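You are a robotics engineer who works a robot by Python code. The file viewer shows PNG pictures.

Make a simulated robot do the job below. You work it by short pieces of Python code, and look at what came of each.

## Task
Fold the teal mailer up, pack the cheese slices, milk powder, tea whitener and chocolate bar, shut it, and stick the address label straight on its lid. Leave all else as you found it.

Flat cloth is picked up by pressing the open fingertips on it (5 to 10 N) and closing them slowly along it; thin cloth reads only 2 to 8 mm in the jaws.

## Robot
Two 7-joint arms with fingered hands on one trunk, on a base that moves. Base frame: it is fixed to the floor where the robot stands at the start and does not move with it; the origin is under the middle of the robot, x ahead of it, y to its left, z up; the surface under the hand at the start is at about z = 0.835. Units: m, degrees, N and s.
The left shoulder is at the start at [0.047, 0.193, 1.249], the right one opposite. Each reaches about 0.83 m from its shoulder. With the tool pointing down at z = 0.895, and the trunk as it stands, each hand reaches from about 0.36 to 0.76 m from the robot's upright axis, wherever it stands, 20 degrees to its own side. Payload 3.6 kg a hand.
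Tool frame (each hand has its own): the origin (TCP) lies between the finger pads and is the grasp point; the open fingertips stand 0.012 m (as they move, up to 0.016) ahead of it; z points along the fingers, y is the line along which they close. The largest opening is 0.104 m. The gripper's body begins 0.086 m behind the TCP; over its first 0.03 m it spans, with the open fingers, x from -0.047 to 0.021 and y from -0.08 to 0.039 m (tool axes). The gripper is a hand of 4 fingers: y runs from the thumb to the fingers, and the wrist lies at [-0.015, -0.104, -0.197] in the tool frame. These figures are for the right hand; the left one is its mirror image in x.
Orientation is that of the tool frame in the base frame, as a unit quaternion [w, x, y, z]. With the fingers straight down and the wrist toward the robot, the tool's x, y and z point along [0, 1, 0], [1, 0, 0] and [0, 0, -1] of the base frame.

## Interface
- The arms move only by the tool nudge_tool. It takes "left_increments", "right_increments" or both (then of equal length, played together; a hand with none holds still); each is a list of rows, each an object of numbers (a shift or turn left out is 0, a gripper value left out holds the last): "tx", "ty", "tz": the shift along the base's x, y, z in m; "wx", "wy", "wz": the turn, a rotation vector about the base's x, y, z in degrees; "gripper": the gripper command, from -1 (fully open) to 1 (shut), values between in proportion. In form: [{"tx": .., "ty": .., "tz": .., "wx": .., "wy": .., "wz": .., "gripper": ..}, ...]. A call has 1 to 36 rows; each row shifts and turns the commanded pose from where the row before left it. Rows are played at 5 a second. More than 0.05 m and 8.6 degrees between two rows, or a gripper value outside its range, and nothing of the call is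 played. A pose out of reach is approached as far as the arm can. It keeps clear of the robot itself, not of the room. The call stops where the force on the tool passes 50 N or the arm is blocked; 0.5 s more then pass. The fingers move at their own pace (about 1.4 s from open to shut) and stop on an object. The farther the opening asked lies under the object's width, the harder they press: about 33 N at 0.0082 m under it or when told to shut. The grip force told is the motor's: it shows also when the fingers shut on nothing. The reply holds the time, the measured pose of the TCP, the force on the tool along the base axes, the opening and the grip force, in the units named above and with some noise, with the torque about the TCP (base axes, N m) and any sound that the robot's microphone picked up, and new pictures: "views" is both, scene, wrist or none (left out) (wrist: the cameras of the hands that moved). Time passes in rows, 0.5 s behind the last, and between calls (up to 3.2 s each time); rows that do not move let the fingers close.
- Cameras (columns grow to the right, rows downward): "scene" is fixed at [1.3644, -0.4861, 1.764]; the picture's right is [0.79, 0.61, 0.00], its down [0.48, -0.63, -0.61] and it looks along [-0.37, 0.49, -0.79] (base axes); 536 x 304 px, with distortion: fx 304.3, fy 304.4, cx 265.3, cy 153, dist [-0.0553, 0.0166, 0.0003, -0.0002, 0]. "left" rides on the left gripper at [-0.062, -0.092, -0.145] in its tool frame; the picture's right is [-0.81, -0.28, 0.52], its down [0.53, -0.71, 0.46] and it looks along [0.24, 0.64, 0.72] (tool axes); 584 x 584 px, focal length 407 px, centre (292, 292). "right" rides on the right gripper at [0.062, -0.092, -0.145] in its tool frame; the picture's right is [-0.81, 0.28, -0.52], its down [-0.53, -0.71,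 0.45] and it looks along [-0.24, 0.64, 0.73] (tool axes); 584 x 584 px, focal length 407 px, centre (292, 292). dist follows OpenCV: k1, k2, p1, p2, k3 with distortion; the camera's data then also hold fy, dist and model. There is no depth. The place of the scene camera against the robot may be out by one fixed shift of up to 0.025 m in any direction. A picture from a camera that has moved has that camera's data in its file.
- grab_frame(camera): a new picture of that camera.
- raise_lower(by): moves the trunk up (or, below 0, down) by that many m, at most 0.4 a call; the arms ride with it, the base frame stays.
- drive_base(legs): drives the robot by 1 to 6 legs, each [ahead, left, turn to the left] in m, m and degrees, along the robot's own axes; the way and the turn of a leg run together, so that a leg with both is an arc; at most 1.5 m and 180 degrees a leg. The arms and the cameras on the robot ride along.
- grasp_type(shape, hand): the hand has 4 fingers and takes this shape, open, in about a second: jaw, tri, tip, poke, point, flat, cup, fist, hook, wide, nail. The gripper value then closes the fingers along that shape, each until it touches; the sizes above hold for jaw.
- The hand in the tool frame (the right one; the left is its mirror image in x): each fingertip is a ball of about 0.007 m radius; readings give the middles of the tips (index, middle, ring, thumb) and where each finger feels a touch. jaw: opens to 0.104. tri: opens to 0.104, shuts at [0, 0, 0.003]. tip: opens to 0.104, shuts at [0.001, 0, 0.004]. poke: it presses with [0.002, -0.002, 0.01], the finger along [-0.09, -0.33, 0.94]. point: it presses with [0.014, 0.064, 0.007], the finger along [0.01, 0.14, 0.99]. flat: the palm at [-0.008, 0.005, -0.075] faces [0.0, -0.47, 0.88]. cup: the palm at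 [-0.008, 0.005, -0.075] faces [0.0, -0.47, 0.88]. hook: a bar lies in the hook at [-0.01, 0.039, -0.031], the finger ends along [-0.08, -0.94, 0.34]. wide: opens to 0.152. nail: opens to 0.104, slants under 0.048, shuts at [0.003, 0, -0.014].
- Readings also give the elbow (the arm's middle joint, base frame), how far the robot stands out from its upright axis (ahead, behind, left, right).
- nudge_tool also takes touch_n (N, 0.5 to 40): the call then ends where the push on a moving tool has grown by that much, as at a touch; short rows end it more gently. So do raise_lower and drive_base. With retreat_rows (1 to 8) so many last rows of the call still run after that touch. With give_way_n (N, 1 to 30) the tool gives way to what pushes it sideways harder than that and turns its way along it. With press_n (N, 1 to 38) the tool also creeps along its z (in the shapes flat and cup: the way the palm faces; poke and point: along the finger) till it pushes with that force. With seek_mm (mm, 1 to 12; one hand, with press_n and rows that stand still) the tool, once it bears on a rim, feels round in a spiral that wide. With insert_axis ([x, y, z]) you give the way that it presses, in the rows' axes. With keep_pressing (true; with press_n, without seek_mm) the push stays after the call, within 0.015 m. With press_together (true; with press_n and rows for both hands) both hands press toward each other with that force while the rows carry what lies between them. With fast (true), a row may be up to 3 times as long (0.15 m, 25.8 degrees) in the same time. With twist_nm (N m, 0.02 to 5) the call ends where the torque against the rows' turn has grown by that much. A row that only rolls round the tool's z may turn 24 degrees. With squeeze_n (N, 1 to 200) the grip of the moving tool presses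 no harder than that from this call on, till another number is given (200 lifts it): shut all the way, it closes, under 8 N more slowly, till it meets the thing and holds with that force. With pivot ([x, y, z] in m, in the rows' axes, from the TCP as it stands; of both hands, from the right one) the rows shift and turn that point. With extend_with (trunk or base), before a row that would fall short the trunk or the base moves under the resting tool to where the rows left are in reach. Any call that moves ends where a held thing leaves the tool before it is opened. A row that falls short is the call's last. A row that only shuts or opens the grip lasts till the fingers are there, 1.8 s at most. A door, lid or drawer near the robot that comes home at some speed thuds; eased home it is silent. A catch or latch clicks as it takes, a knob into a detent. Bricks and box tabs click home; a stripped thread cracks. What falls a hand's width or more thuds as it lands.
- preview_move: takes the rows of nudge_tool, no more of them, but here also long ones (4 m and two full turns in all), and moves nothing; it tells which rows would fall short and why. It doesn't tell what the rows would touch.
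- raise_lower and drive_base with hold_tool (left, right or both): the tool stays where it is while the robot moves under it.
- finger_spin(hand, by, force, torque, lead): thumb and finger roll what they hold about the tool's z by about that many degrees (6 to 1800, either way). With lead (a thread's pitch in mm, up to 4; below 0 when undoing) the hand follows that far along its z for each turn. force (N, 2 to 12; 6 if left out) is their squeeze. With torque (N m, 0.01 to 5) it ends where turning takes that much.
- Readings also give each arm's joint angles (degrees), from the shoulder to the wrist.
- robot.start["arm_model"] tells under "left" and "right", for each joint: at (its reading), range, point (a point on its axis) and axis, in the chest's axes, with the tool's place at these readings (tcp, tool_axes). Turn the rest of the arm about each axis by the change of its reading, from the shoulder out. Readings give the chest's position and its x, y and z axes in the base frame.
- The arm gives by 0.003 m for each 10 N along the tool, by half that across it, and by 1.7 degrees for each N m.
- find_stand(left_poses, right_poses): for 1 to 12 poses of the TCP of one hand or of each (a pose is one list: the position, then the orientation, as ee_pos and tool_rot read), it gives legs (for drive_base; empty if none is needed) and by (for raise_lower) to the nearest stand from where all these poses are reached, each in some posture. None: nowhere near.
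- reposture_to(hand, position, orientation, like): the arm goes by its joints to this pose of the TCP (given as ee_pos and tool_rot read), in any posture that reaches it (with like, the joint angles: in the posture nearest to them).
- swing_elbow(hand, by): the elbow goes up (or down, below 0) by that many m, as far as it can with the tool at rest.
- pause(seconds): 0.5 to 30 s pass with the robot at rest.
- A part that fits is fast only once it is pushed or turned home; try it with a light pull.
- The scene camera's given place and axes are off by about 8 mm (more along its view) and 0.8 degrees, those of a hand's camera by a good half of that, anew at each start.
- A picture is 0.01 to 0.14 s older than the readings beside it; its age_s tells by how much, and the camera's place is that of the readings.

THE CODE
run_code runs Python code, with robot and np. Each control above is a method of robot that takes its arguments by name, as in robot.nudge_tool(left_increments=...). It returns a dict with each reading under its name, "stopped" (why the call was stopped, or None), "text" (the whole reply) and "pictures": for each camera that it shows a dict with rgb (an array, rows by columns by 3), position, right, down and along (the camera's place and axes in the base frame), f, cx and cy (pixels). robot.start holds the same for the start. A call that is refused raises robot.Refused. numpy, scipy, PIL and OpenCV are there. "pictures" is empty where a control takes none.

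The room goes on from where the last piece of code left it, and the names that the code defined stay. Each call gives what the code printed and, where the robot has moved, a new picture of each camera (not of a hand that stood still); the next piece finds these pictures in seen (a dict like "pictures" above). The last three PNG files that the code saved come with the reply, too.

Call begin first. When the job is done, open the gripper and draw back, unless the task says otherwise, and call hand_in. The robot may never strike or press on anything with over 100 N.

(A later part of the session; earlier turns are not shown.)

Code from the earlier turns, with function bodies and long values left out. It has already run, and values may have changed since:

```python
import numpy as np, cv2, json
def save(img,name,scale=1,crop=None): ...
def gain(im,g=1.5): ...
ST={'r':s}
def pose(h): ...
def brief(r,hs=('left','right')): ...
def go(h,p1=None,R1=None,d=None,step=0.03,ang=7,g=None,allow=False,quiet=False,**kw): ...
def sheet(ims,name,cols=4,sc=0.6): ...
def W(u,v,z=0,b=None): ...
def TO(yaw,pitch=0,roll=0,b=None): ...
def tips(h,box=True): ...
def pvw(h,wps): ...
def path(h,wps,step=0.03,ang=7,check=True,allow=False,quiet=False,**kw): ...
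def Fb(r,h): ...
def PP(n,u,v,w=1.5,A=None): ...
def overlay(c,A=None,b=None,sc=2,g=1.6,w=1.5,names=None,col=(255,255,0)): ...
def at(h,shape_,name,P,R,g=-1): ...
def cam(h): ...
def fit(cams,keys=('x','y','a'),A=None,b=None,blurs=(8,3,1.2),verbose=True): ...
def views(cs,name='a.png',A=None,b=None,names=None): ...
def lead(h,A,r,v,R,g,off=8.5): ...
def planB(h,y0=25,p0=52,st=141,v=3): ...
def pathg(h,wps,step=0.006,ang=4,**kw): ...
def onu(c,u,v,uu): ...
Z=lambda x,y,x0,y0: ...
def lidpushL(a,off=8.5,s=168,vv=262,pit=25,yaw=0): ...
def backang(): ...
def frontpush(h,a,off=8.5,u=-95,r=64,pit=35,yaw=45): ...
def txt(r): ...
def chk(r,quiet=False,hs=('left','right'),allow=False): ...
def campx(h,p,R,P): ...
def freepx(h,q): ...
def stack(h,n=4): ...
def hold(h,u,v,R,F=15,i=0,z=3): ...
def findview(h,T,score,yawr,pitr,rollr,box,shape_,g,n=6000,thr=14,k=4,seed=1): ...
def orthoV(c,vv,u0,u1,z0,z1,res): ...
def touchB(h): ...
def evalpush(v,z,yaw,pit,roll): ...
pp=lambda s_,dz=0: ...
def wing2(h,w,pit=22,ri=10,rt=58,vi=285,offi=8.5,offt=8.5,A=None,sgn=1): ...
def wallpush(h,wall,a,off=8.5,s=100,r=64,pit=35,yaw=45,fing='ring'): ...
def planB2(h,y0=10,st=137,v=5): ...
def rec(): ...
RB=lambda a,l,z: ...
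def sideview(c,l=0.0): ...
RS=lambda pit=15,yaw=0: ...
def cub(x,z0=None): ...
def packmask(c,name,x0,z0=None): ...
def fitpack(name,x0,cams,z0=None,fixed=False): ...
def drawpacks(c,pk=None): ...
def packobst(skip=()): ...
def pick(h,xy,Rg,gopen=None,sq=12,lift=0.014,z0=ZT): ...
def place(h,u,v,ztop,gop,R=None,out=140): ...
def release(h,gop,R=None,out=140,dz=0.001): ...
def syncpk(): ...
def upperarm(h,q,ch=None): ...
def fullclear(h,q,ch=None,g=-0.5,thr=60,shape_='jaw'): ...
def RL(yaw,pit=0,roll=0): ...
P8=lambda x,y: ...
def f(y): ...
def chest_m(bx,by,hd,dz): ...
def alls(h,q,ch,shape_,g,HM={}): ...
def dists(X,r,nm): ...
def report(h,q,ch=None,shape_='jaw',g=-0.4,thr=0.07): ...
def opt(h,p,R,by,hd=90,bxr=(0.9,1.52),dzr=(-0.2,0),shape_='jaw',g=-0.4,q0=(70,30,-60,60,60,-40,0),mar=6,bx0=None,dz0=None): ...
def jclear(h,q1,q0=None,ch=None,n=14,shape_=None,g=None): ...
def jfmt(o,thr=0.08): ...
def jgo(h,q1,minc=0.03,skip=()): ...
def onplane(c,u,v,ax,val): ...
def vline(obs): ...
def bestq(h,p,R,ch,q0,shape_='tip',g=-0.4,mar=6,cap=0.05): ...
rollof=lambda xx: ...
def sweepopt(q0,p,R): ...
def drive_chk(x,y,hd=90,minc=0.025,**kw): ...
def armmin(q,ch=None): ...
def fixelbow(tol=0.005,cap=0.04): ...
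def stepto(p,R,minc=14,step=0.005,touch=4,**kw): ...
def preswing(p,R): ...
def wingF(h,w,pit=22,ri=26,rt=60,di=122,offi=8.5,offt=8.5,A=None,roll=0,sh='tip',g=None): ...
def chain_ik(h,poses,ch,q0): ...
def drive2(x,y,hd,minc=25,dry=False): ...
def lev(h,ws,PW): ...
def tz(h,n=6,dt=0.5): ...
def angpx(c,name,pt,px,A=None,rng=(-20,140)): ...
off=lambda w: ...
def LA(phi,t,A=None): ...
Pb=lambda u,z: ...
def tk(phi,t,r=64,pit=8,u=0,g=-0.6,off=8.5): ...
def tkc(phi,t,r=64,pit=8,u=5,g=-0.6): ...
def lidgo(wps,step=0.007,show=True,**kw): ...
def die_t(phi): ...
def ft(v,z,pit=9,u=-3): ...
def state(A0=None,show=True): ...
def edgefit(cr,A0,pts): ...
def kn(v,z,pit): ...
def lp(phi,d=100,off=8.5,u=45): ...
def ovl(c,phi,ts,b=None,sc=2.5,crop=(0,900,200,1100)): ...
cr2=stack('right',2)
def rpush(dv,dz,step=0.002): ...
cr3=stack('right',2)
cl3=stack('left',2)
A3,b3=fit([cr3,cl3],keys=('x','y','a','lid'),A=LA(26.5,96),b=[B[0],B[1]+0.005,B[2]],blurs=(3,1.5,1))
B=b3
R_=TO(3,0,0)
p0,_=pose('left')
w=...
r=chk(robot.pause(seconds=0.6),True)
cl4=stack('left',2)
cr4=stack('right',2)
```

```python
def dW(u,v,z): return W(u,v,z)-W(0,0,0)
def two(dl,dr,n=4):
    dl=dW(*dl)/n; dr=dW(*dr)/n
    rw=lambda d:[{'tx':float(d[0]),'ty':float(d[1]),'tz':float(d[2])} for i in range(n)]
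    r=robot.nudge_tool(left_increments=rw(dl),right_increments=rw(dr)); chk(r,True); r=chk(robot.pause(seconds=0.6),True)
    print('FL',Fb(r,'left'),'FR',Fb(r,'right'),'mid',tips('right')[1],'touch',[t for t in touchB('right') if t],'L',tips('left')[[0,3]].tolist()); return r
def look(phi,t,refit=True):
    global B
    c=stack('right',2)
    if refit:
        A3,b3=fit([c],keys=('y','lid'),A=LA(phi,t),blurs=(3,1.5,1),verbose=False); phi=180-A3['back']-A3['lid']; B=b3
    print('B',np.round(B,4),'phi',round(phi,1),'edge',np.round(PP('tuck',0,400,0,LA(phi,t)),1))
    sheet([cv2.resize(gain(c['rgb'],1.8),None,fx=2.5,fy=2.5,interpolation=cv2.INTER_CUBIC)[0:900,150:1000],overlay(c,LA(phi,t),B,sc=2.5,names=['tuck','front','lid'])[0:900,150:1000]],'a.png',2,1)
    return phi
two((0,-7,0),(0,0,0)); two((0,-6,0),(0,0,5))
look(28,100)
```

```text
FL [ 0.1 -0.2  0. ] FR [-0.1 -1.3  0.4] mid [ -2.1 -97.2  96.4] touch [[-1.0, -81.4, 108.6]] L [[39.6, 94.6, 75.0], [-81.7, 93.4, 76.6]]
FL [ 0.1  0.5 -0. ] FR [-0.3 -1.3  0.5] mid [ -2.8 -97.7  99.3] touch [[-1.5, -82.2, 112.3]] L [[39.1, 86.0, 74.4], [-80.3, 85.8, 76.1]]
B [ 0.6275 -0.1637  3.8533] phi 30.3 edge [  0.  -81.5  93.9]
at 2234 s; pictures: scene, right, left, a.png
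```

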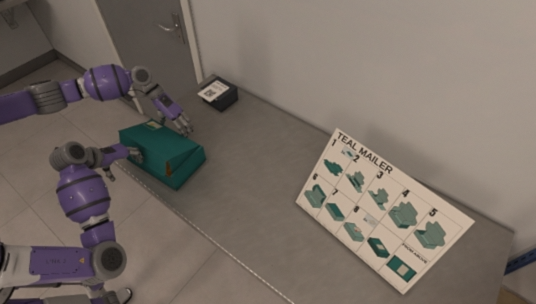

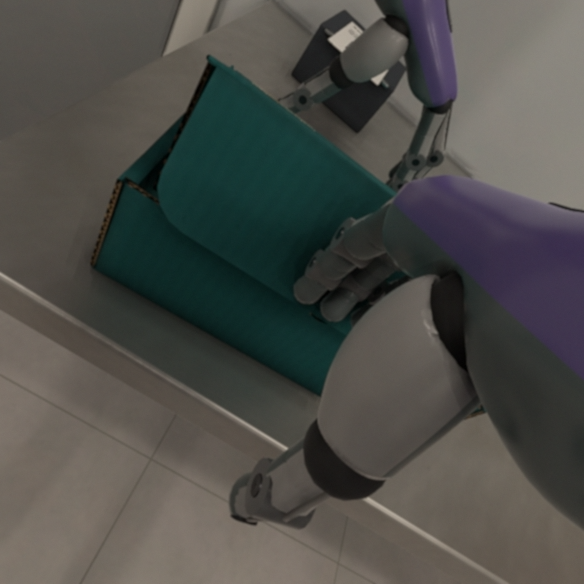

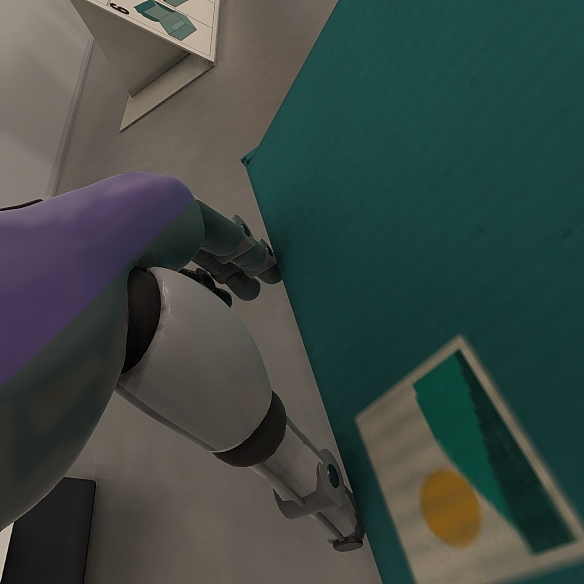

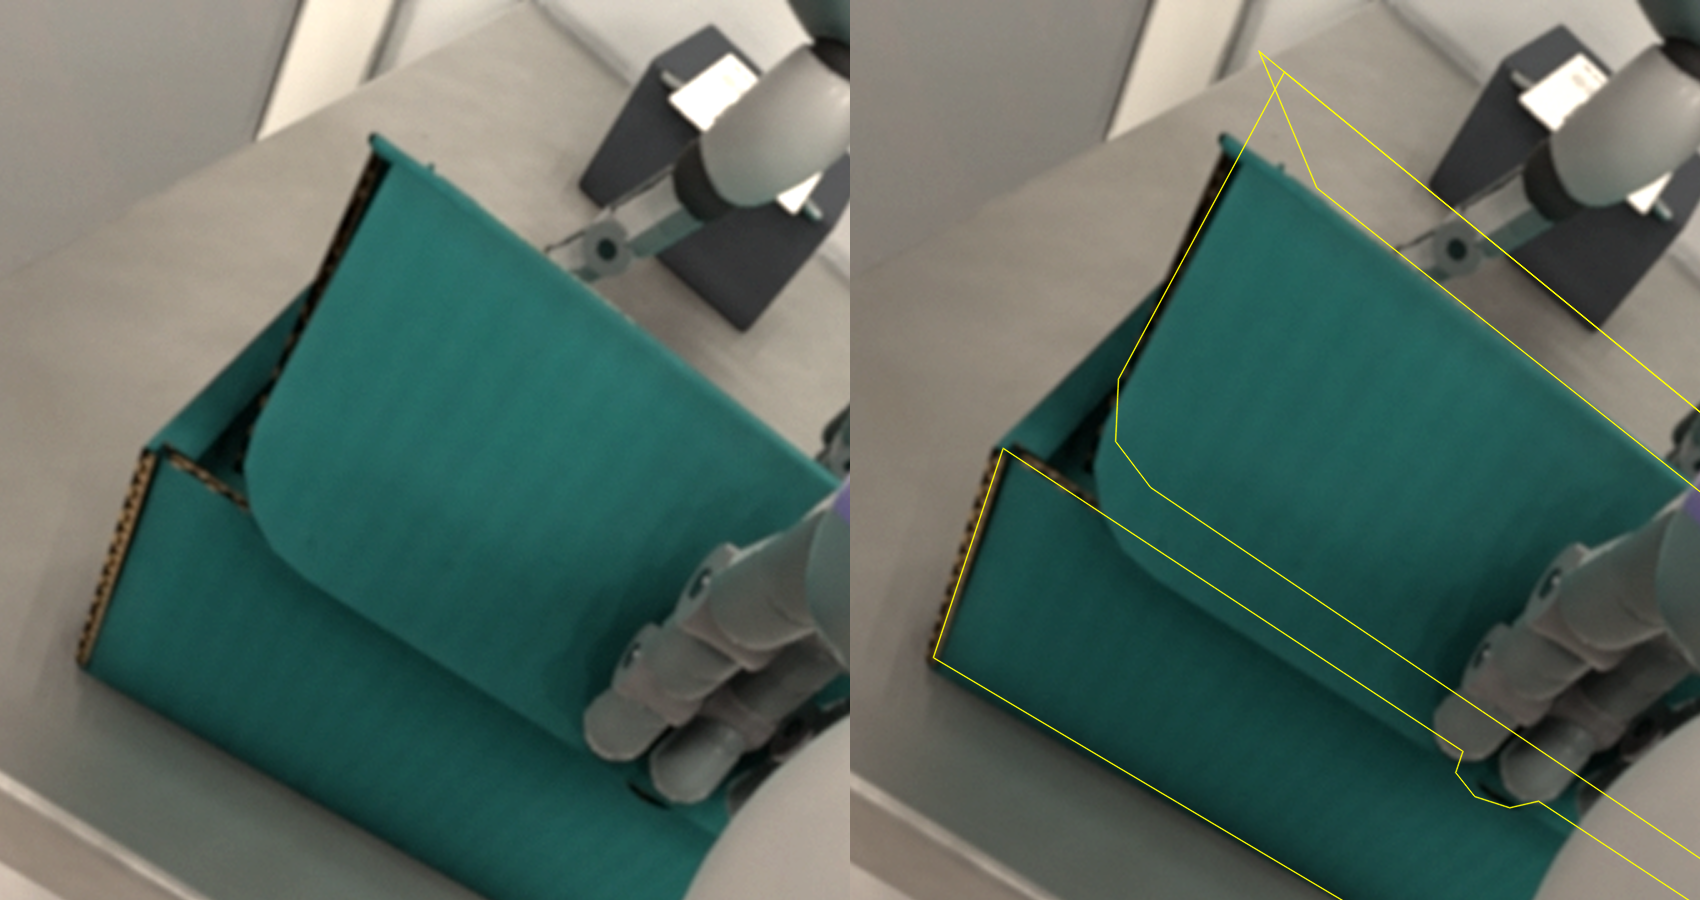

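```python
cr5=stack('right',2); cl5=stack('left',2)
A0=LA(24,92); A0['back']=89.5; A0['lid']=180-24-89.5
A3,b3=fit([cr5,cl5],keys=('x','y','a','back','lid'),A=A0,b=[0.6275,-0.1625,3.85],blurs=(3,1.5,1)); print(180-A3['back']-A3['lid'],PP('tuck',0,400,0,A3),PP('tuck',0,324,0,A3),PP('lid',0,164,0,A3))
save(overlay(cr5,A3,b3,sc=2.5,names=['tuck','front','lid'])[0:1150,150:1300],'a.png'); save(overlay(cl5,A3,b3,sc=2,names=['tuck','back','lid','sR']),'b.png')
print(tips('right'))
```

```text
fit [ 0.6252 -0.1633  4.284 ] {'front': 88.8, 'back': 87.5, 'wR': 91.0, 'lid': 67.8, 'efL': 90.0, 'efR': 90.0, 'ebR': 90.0, 'sR': 90.0, 'ebL': 90.0, 'sL': 90.0, 'tL': 88.0, 'iL': 92.0, 'tR': 90.0, 'iR': 90.0, 'tuck': 92.0, 'wL': 92.5}
24.700000000000003 [  0.         -90.9753753   81.24617435] [  0.         -61.64651608 151.35906915] [ 0.         85.72540007 85.28424055]
[[ -18.9  -97.7   99.8]
 [  -2.7  -96.1   99.3]
 [  15.4  -97.3  103.2]
 [ -13.4 -195.4   97.3]]
at 2236 s; pictures: a.png, b.png
```

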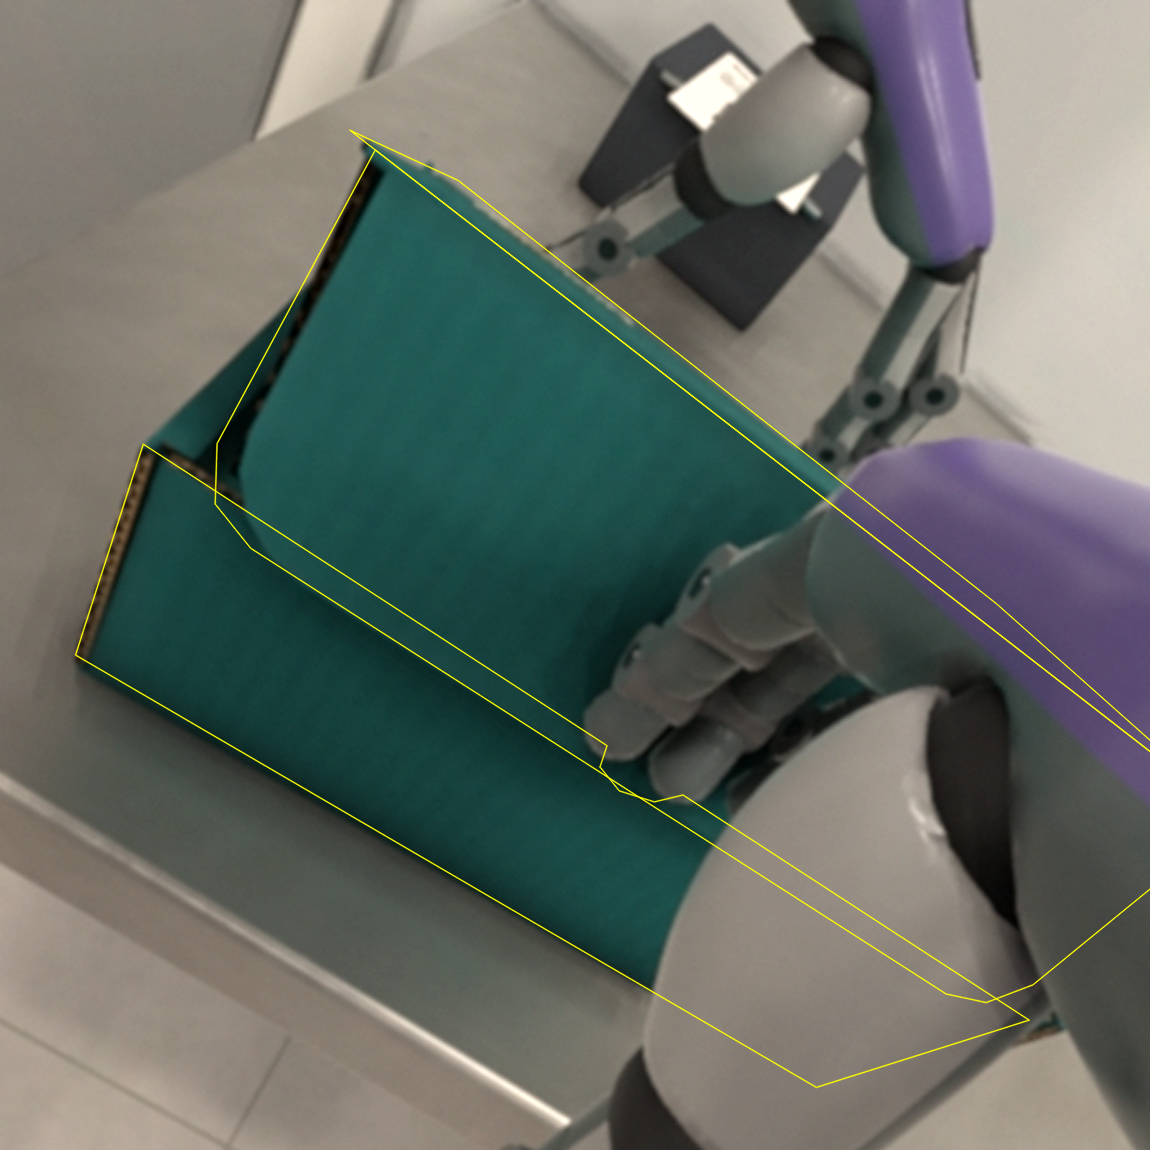

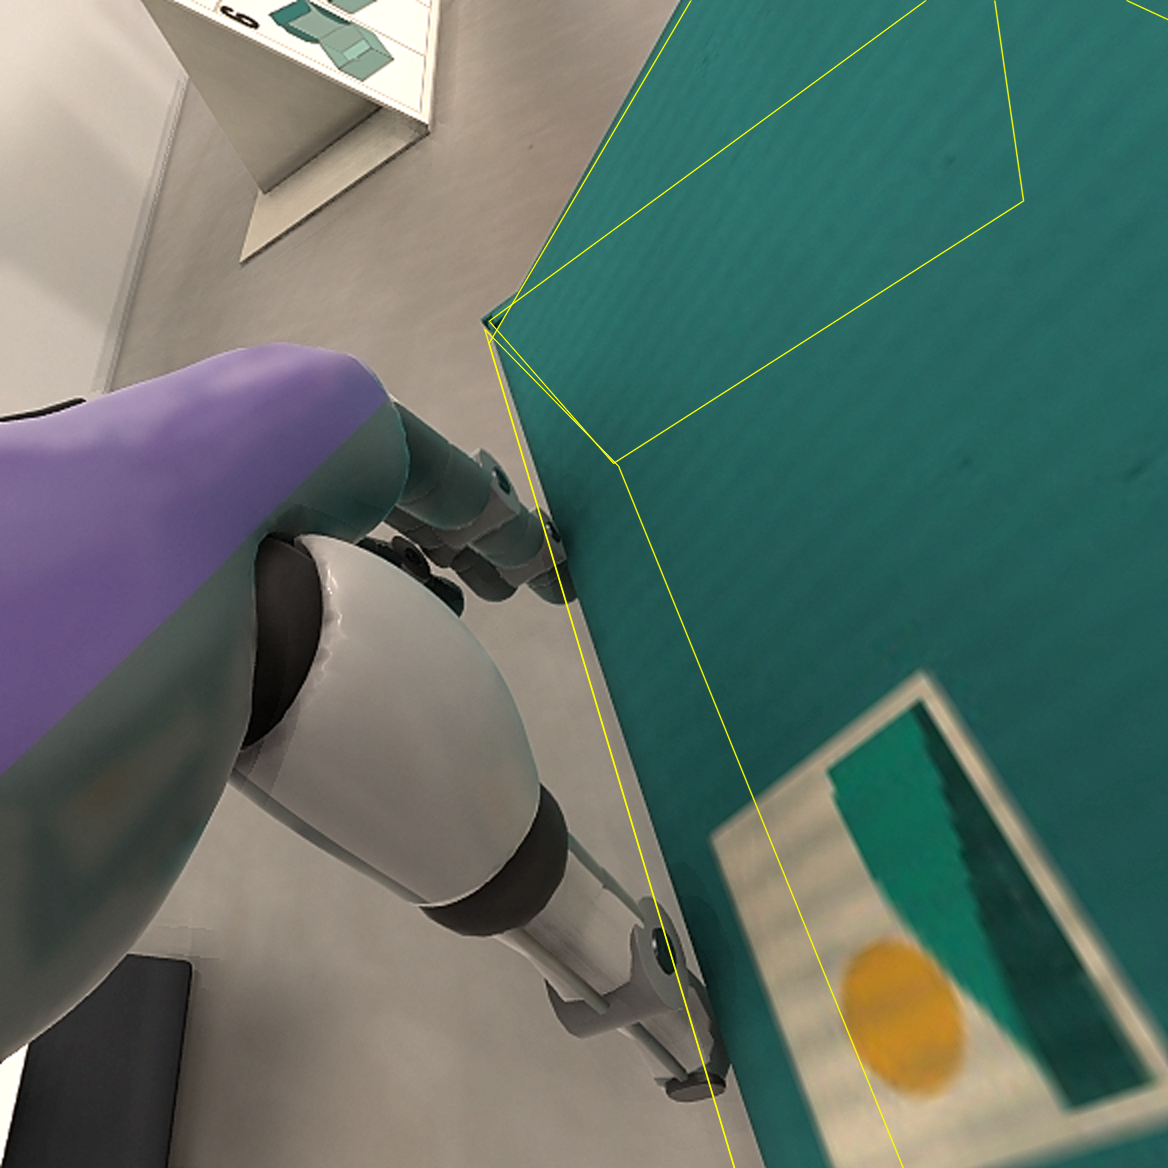

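```python
B=[0.6275,-0.1628,3.85]
def look(phis,t):
    c=stack('right',2)
    ims=[cv2.resize(gain(c['rgb'],1.8),None,fx=2.5,fy=2.5,interpolation=cv2.INTER_CUBIC)[0:900,150:1000],overlay(c,LA(phis,t),B,sc=2.5,names=['tuck','front','lid'])[0:900,150:1000]]
    print('model edge',np.round(PP('tuck',0,400,0,LA(phis,t)),1)); sheet(ims,'a.png',2,1); return c
two((0,-2,0),(0,5,10),3)
c6=look(27,98)
```

```text
FL [-0.3  3.2  0.1] FR [ 0.4 -2.1  0.5] mid [ -3.8 -93.3 111.1] touch [[-3.7, -76.0, 123.6]] L [[29.1, 84.8, 72.7], [-82.0, 84.6, 76.3]]
model edge [  0.  -84.3  85.2]
at 2240 s; pictures: scene, right, a.png
```

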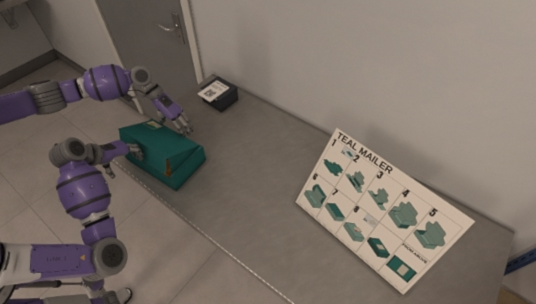

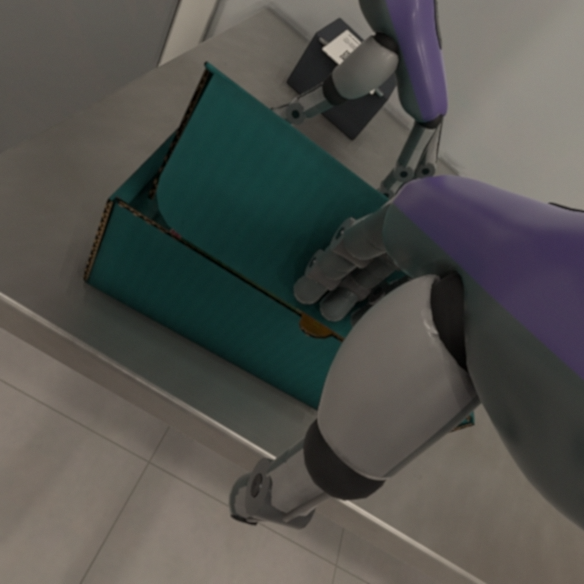

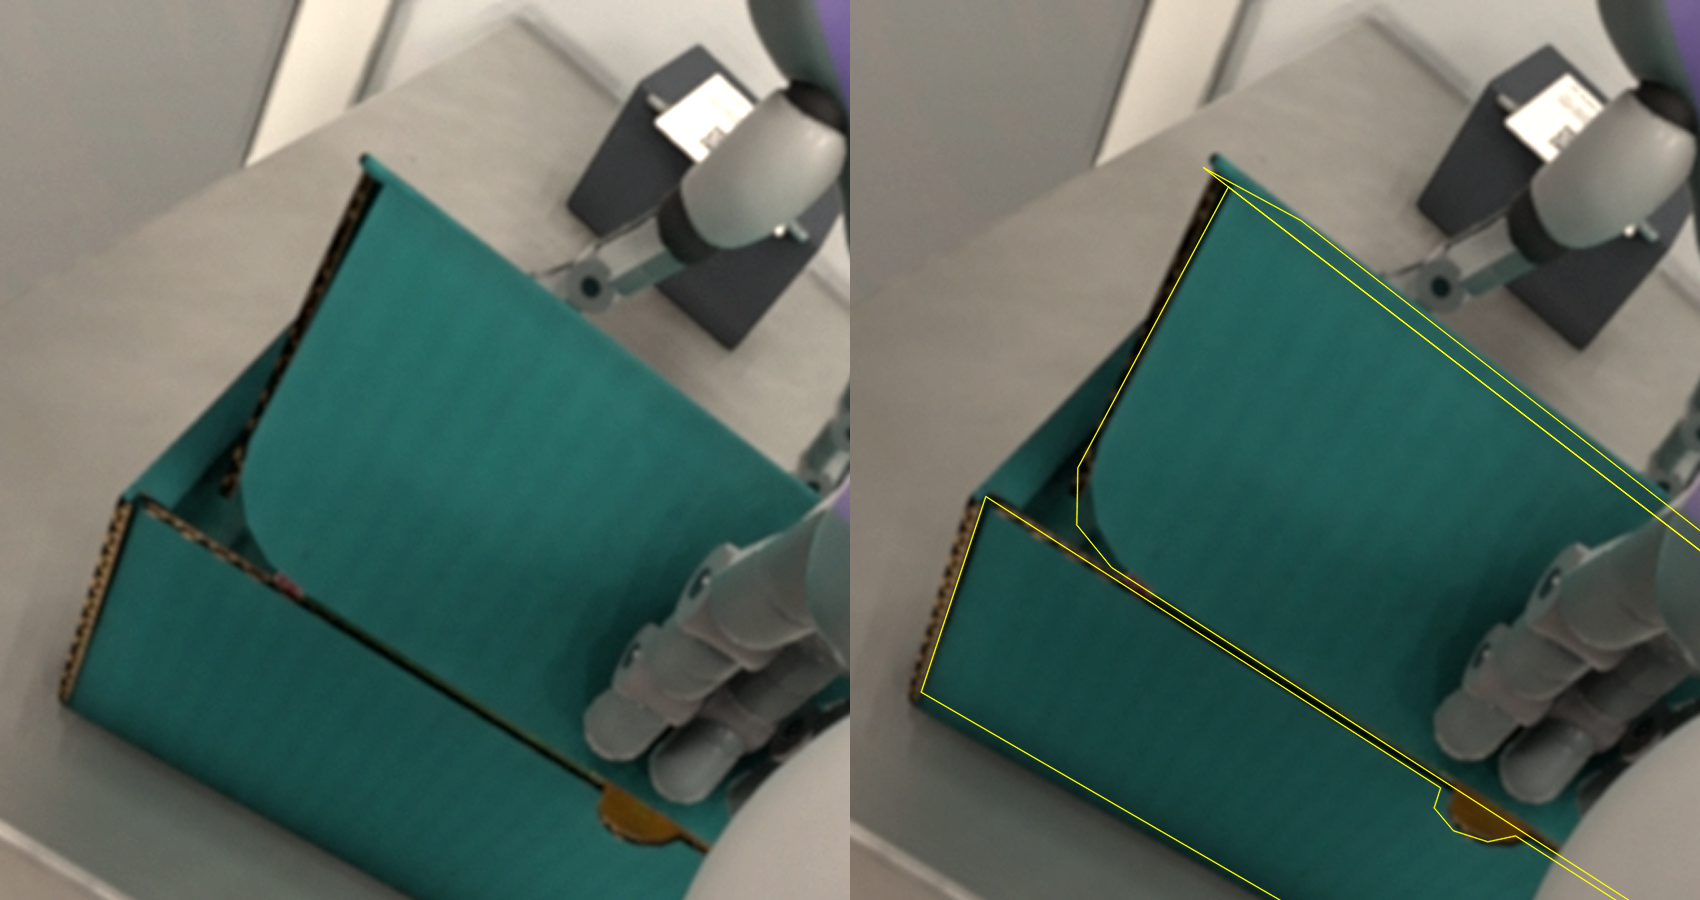

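```python
rpush(7,2,0.0025)
c6=look(27.5,106)
```

```text
FL [-0.   3.6 -0.1] FR [ 0.6 -2.9  0.9] mid [ -3.4 -85.7 113.1] touch [[-3.0, -68.7, 126.0]] L [27.8 85.3 72.5]
model edge [  0.  -74.2  83.7]
at 2244 s; pictures: scene, right, a.png
```

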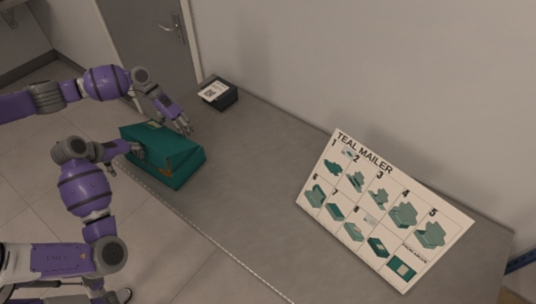

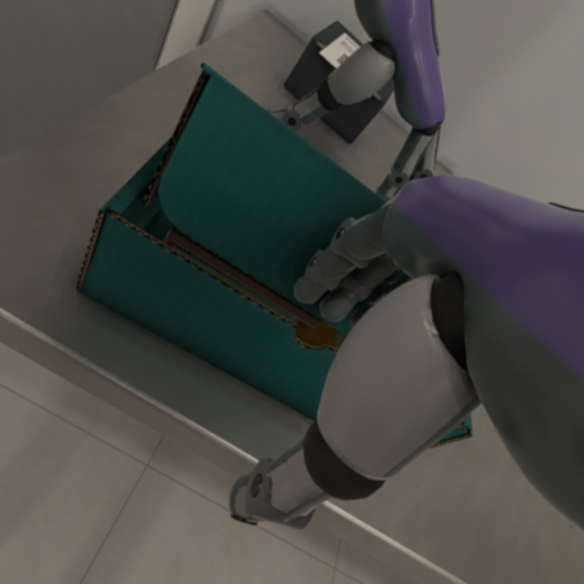

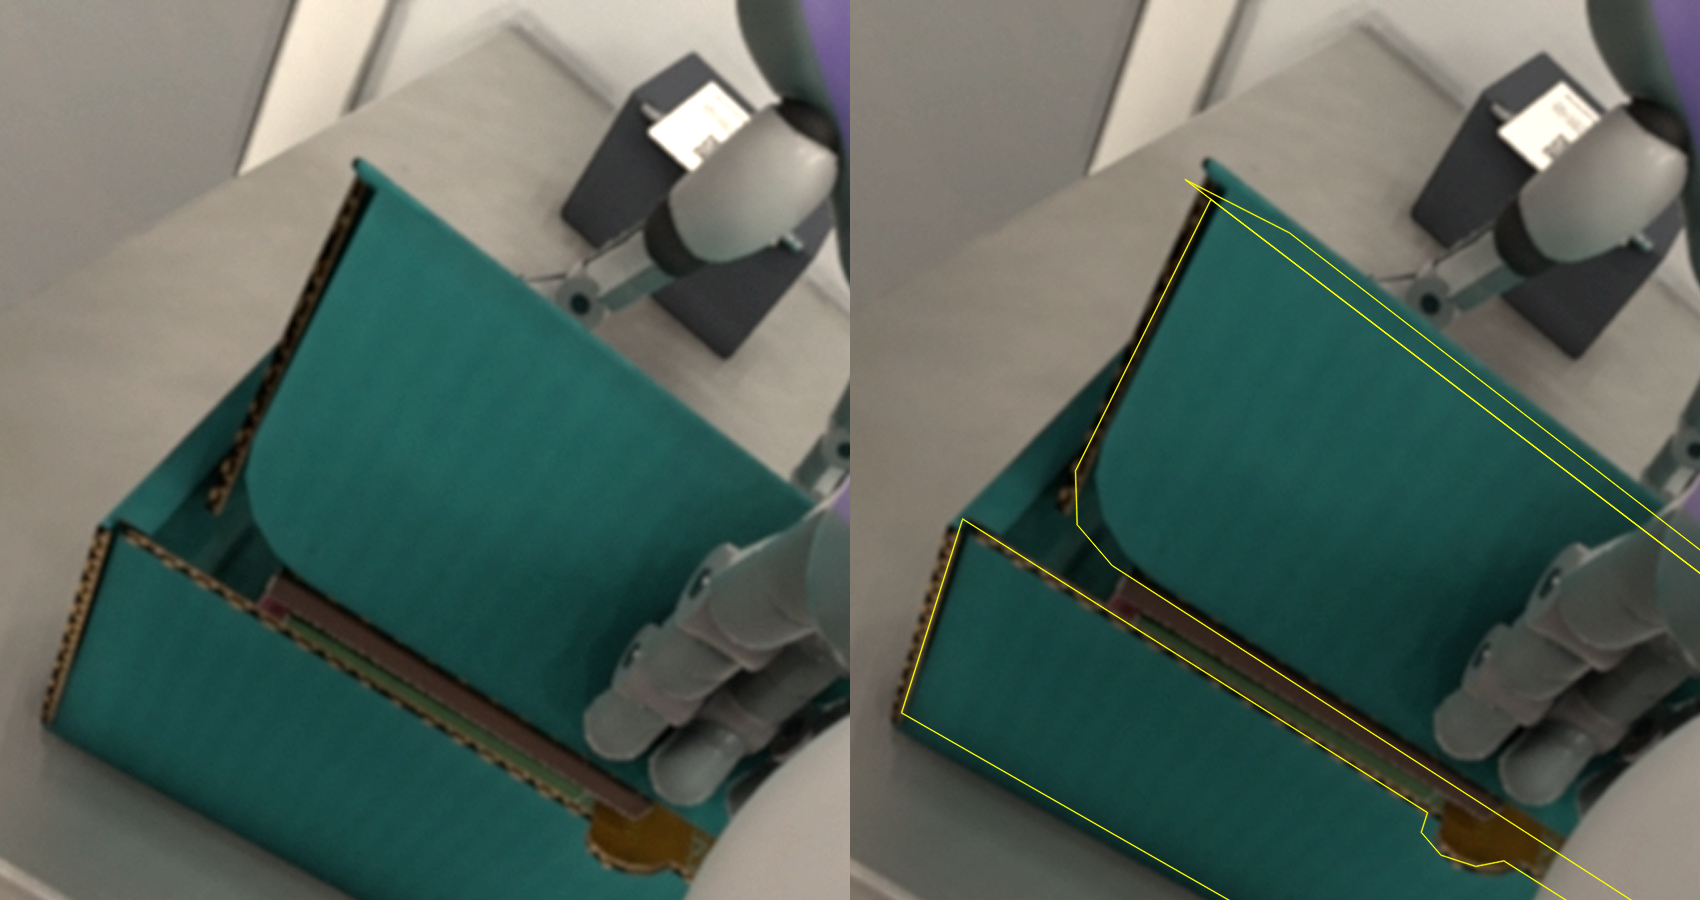

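```python
rpush(-2,-9,0.003); rpush(-2,-9,0.003)
c6=look(21.5,105)
```

```text
FL [-0.1  3.2 -0.6] FR [-0.5 -3.9  1.2] mid [ -3.2 -86.4 104.7] touch [[-2.8, -68.8, 119.4]] L [28.6 83.8 71.7]
FL [-0.8  4.4 -0.1] FR [-0.2 -4.7  1.5] mid [ -2.6 -89.6  95.7] touch [[-3.1, -71.3, 138.7]] L [28.7 84.2 71.8]
model edge [  0.  -74.6  67.2]
at 2248 s; pictures: scene, right, a.png
```

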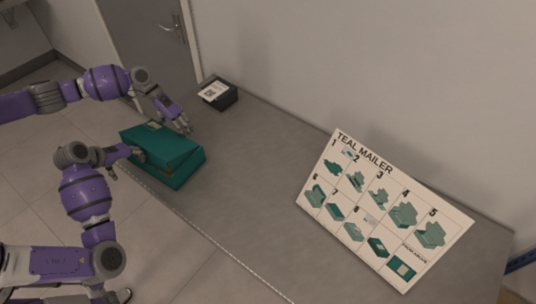

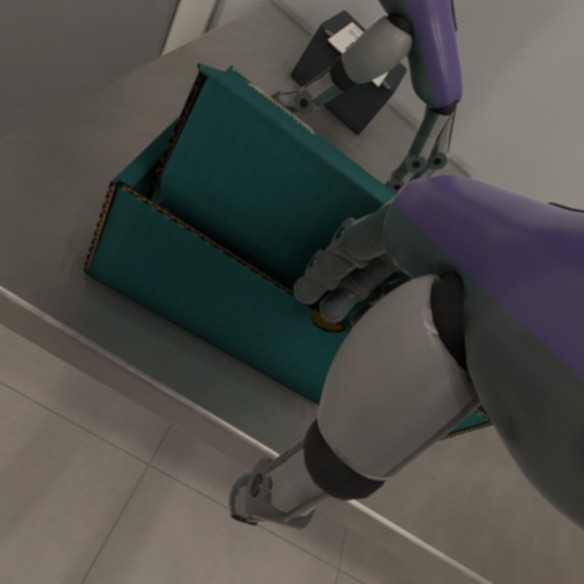

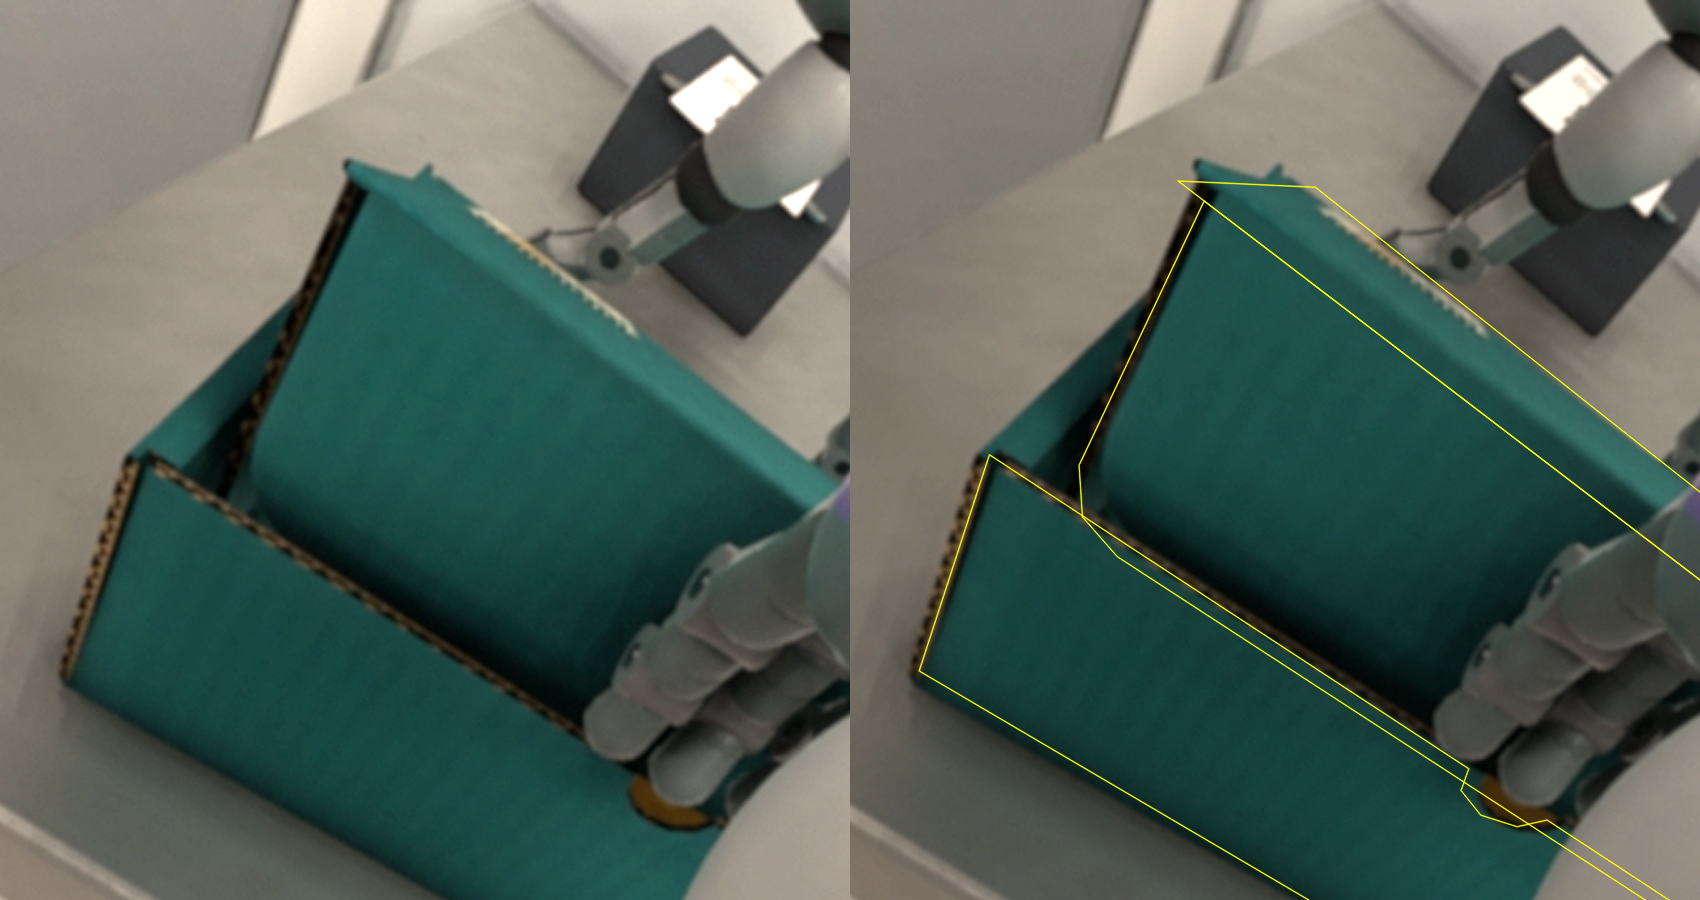

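```python
rpush(-10,0,0.003); rpush(-25,4,0.008)
c6=look(21.5,99)
```

```text
FL [-0.3  0.4  0.3] FR [0.  0.3 0.2] mid [ -2.4 -98.9  94.5] touch [[-3.1, -80.8, 137.9]] L [31.7 84.  71.7]
FL [-0.3 -0.1 -0. ] FR [ 0.1 -0.  -0.2] mid [  -2.1 -123.7   99. ] touch [[-2.7, -105.6, 142.4]] L [40.9 83.3 74.6]
model edge [  0.  -82.4  68.7]
at 2252 s; pictures: scene, right, left, a.png
```

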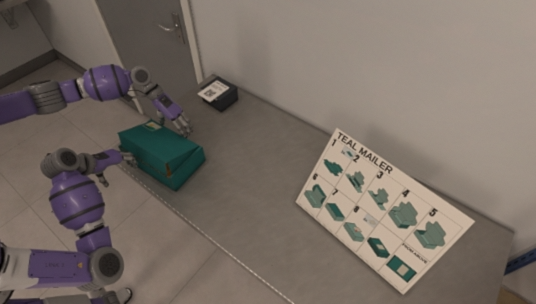

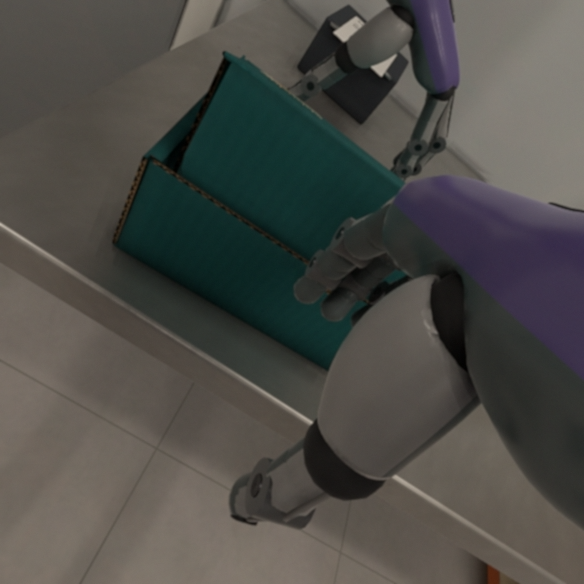

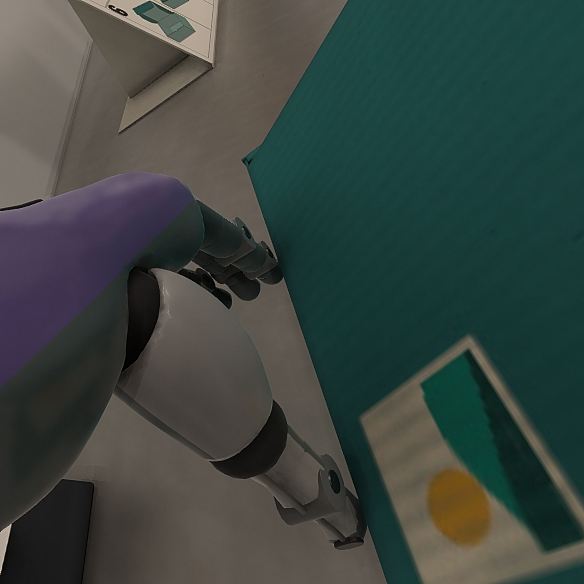

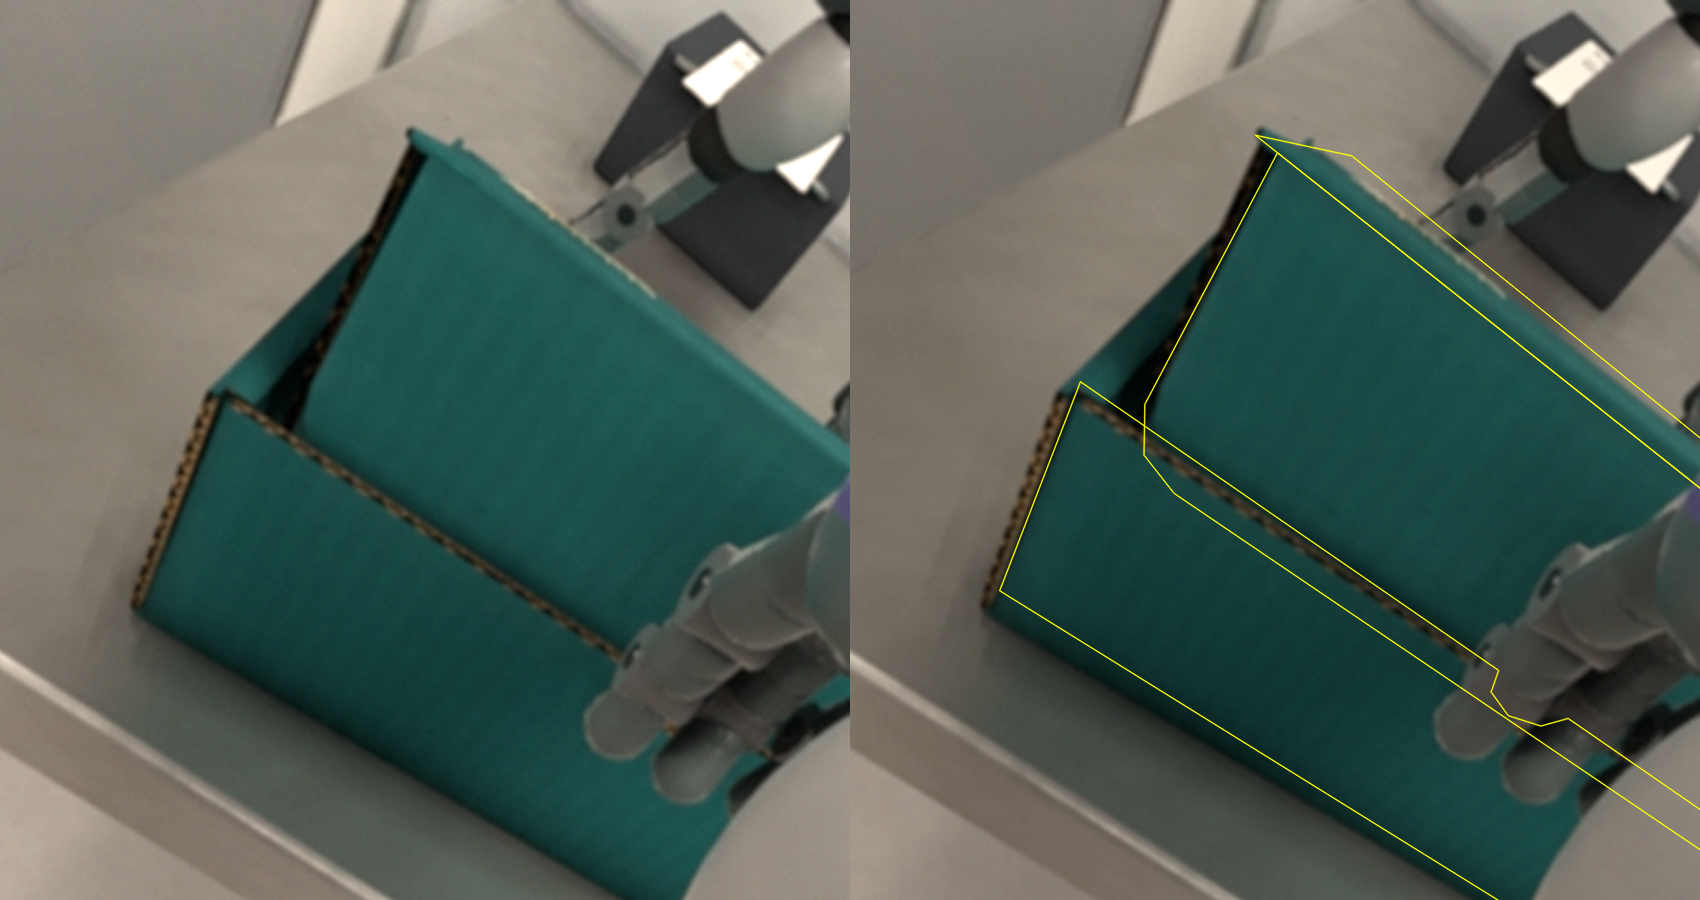

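```python
go('left',d=dW(0,8,0),step=0.004,quiet=True); go('left',d=dW(0,0,60),step=0.02,quiet=True)
cr6=stack('right',2)
A3,b3=fit([cr6],keys=('x','y','a','lid'),A=LA(22,99),b=[B[0],B[1]-0.005,B[2]],blurs=(3,1.5,1)); print(180-A3['back']-A3['lid'])
save(overlay(cr6,A3,b3,sc=2.5,names=['tuck','front','lid','sL'])[0:1150,150:1300],'a.png')
B=b3; Rl=TO(0,0,0)
w=[at('left','jaw','index',W(60,20,160),Rl),lp(22,135,22,60)]
print(pvw('left',w+[lp(10,135,8,60),lp(0,135,6,60)]))
```

```text
fit [ 0.6274 -0.1661  5.1034] {'front': 88.8, 'back': 88.0, 'wR': 91.0, 'lid': 69.7, 'efL': 90.0, 'efR': 90.0, 'ebR': 90.0, 'sR': 90.0, 'ebL': 90.0, 'sL': 90.0, 'tL': 88.0, 'iL': 92.0, 'tR': 90.0, 'iR': 90.0, 'tuck': 99.0, 'wL': 92.5}
22.299999999999997
every row is in reach
at 2254 s; pictures: scene, left, a.png
```

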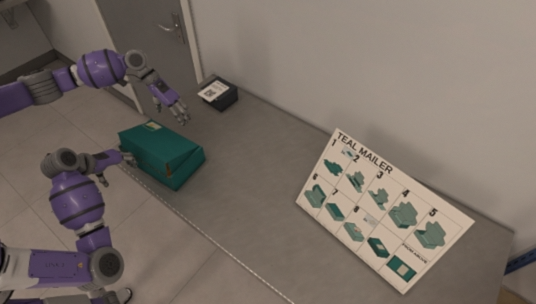

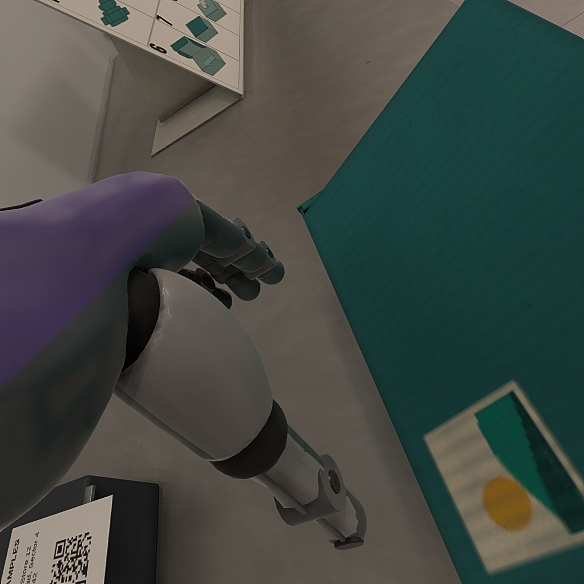

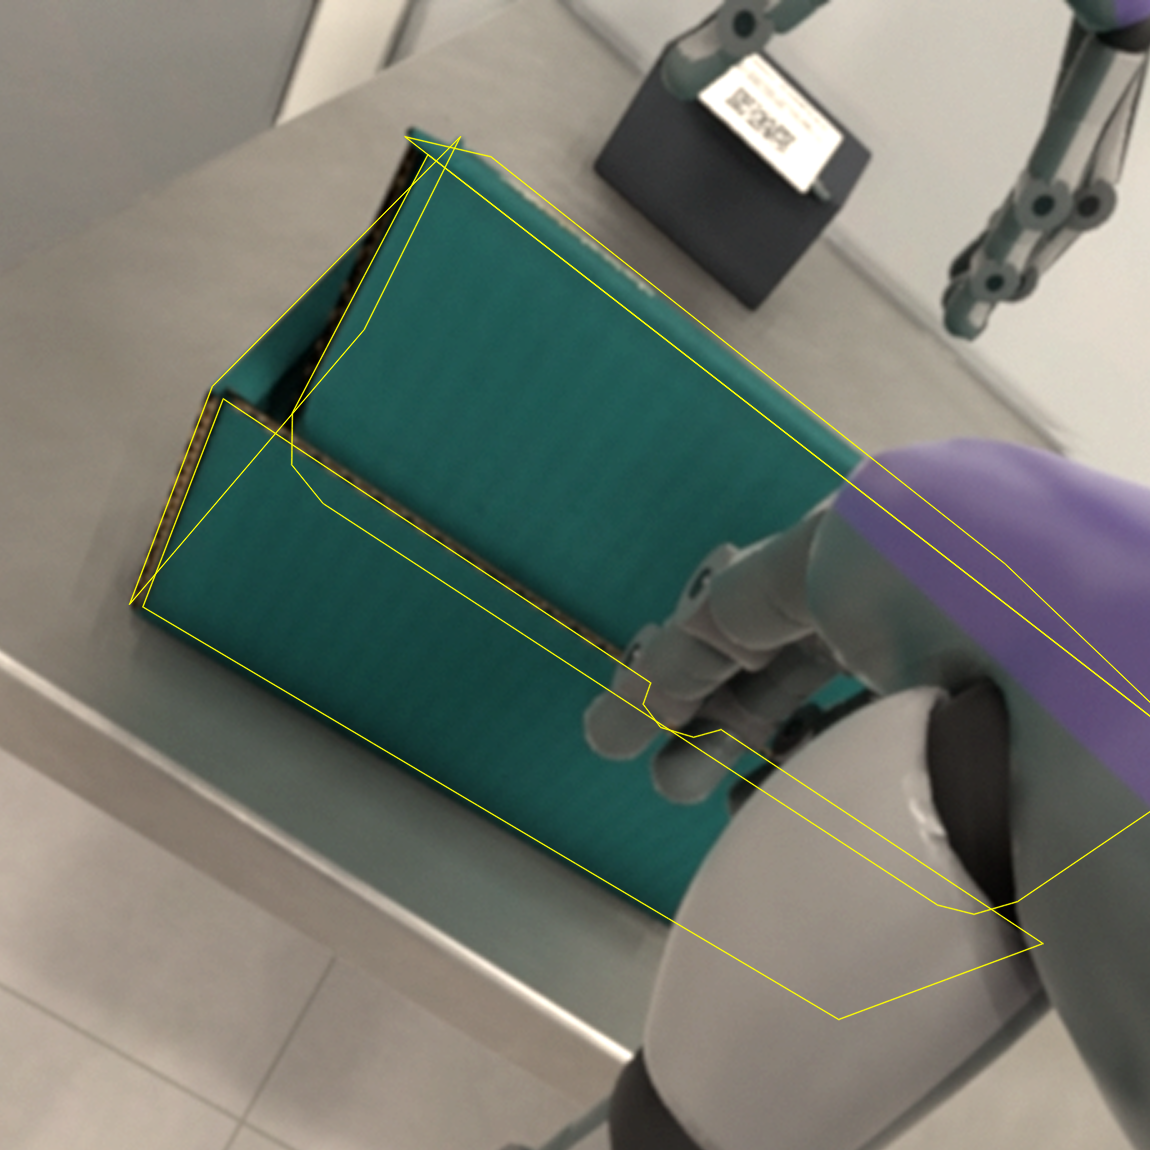

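```python
B=[0.6275,-0.1665,4.6]; Rl=TO(0,0,0)
p0,R0=pose('right'); wr=[(p0+dW(0,-15,0),R0),(p0+dW(115,-15,10),R0)]
print(pvw('right',wr)); path('right',wr,step=0.025,ang=3,quiet=True)
w=[at('left','jaw','index',W(60,40,160),Rl),lp(22.3,135,22,60)]
path('left',w,step=0.02,ang=3,quiet=True)
r=chk(robot.pause(seconds=0.6),True); print(Fb(r,'left'),tips('left'))
cr7=stack('right',2); cl7=stack('left',2)
A3,b3=fit([cr7,cl7],keys=('x','y','a','lid'),A=LA(22,99),b=B,blurs=(3,1.5,1)); print(180-A3['back']-A3['lid'])
views([cr7,cl7],A=A3,b=b3,names=['tuck','front','lid','sL','sR'])
```

```text
every row is in reach
[ 0.1 -0.  -0. ] [[ 60.5 -30.5 154.5]
 [ 60.7 -12.1 152.9]
 [ 61.5   4.7 156.2]
 [-57.6 -23.8 155. ]]
fit [ 0.6317 -0.1649  5.0269] {'front': 88.8, 'back': 88.0, 'wR': 91.0, 'lid': 69.8, 'efL': 90.0, 'efR': 90.0, 'ebR': 90.0, 'sR': 90.0, 'ebL': 90.0, 'sL': 90.0, 'tL': 88.0, 'iL': 92.0, 'tR': 90.0, 'iR': 90.0, 'tuck': 99.0, 'wL': 92.5}
22.200000000000003
at 2259 s; pictures: scene, right, left, a.png
```

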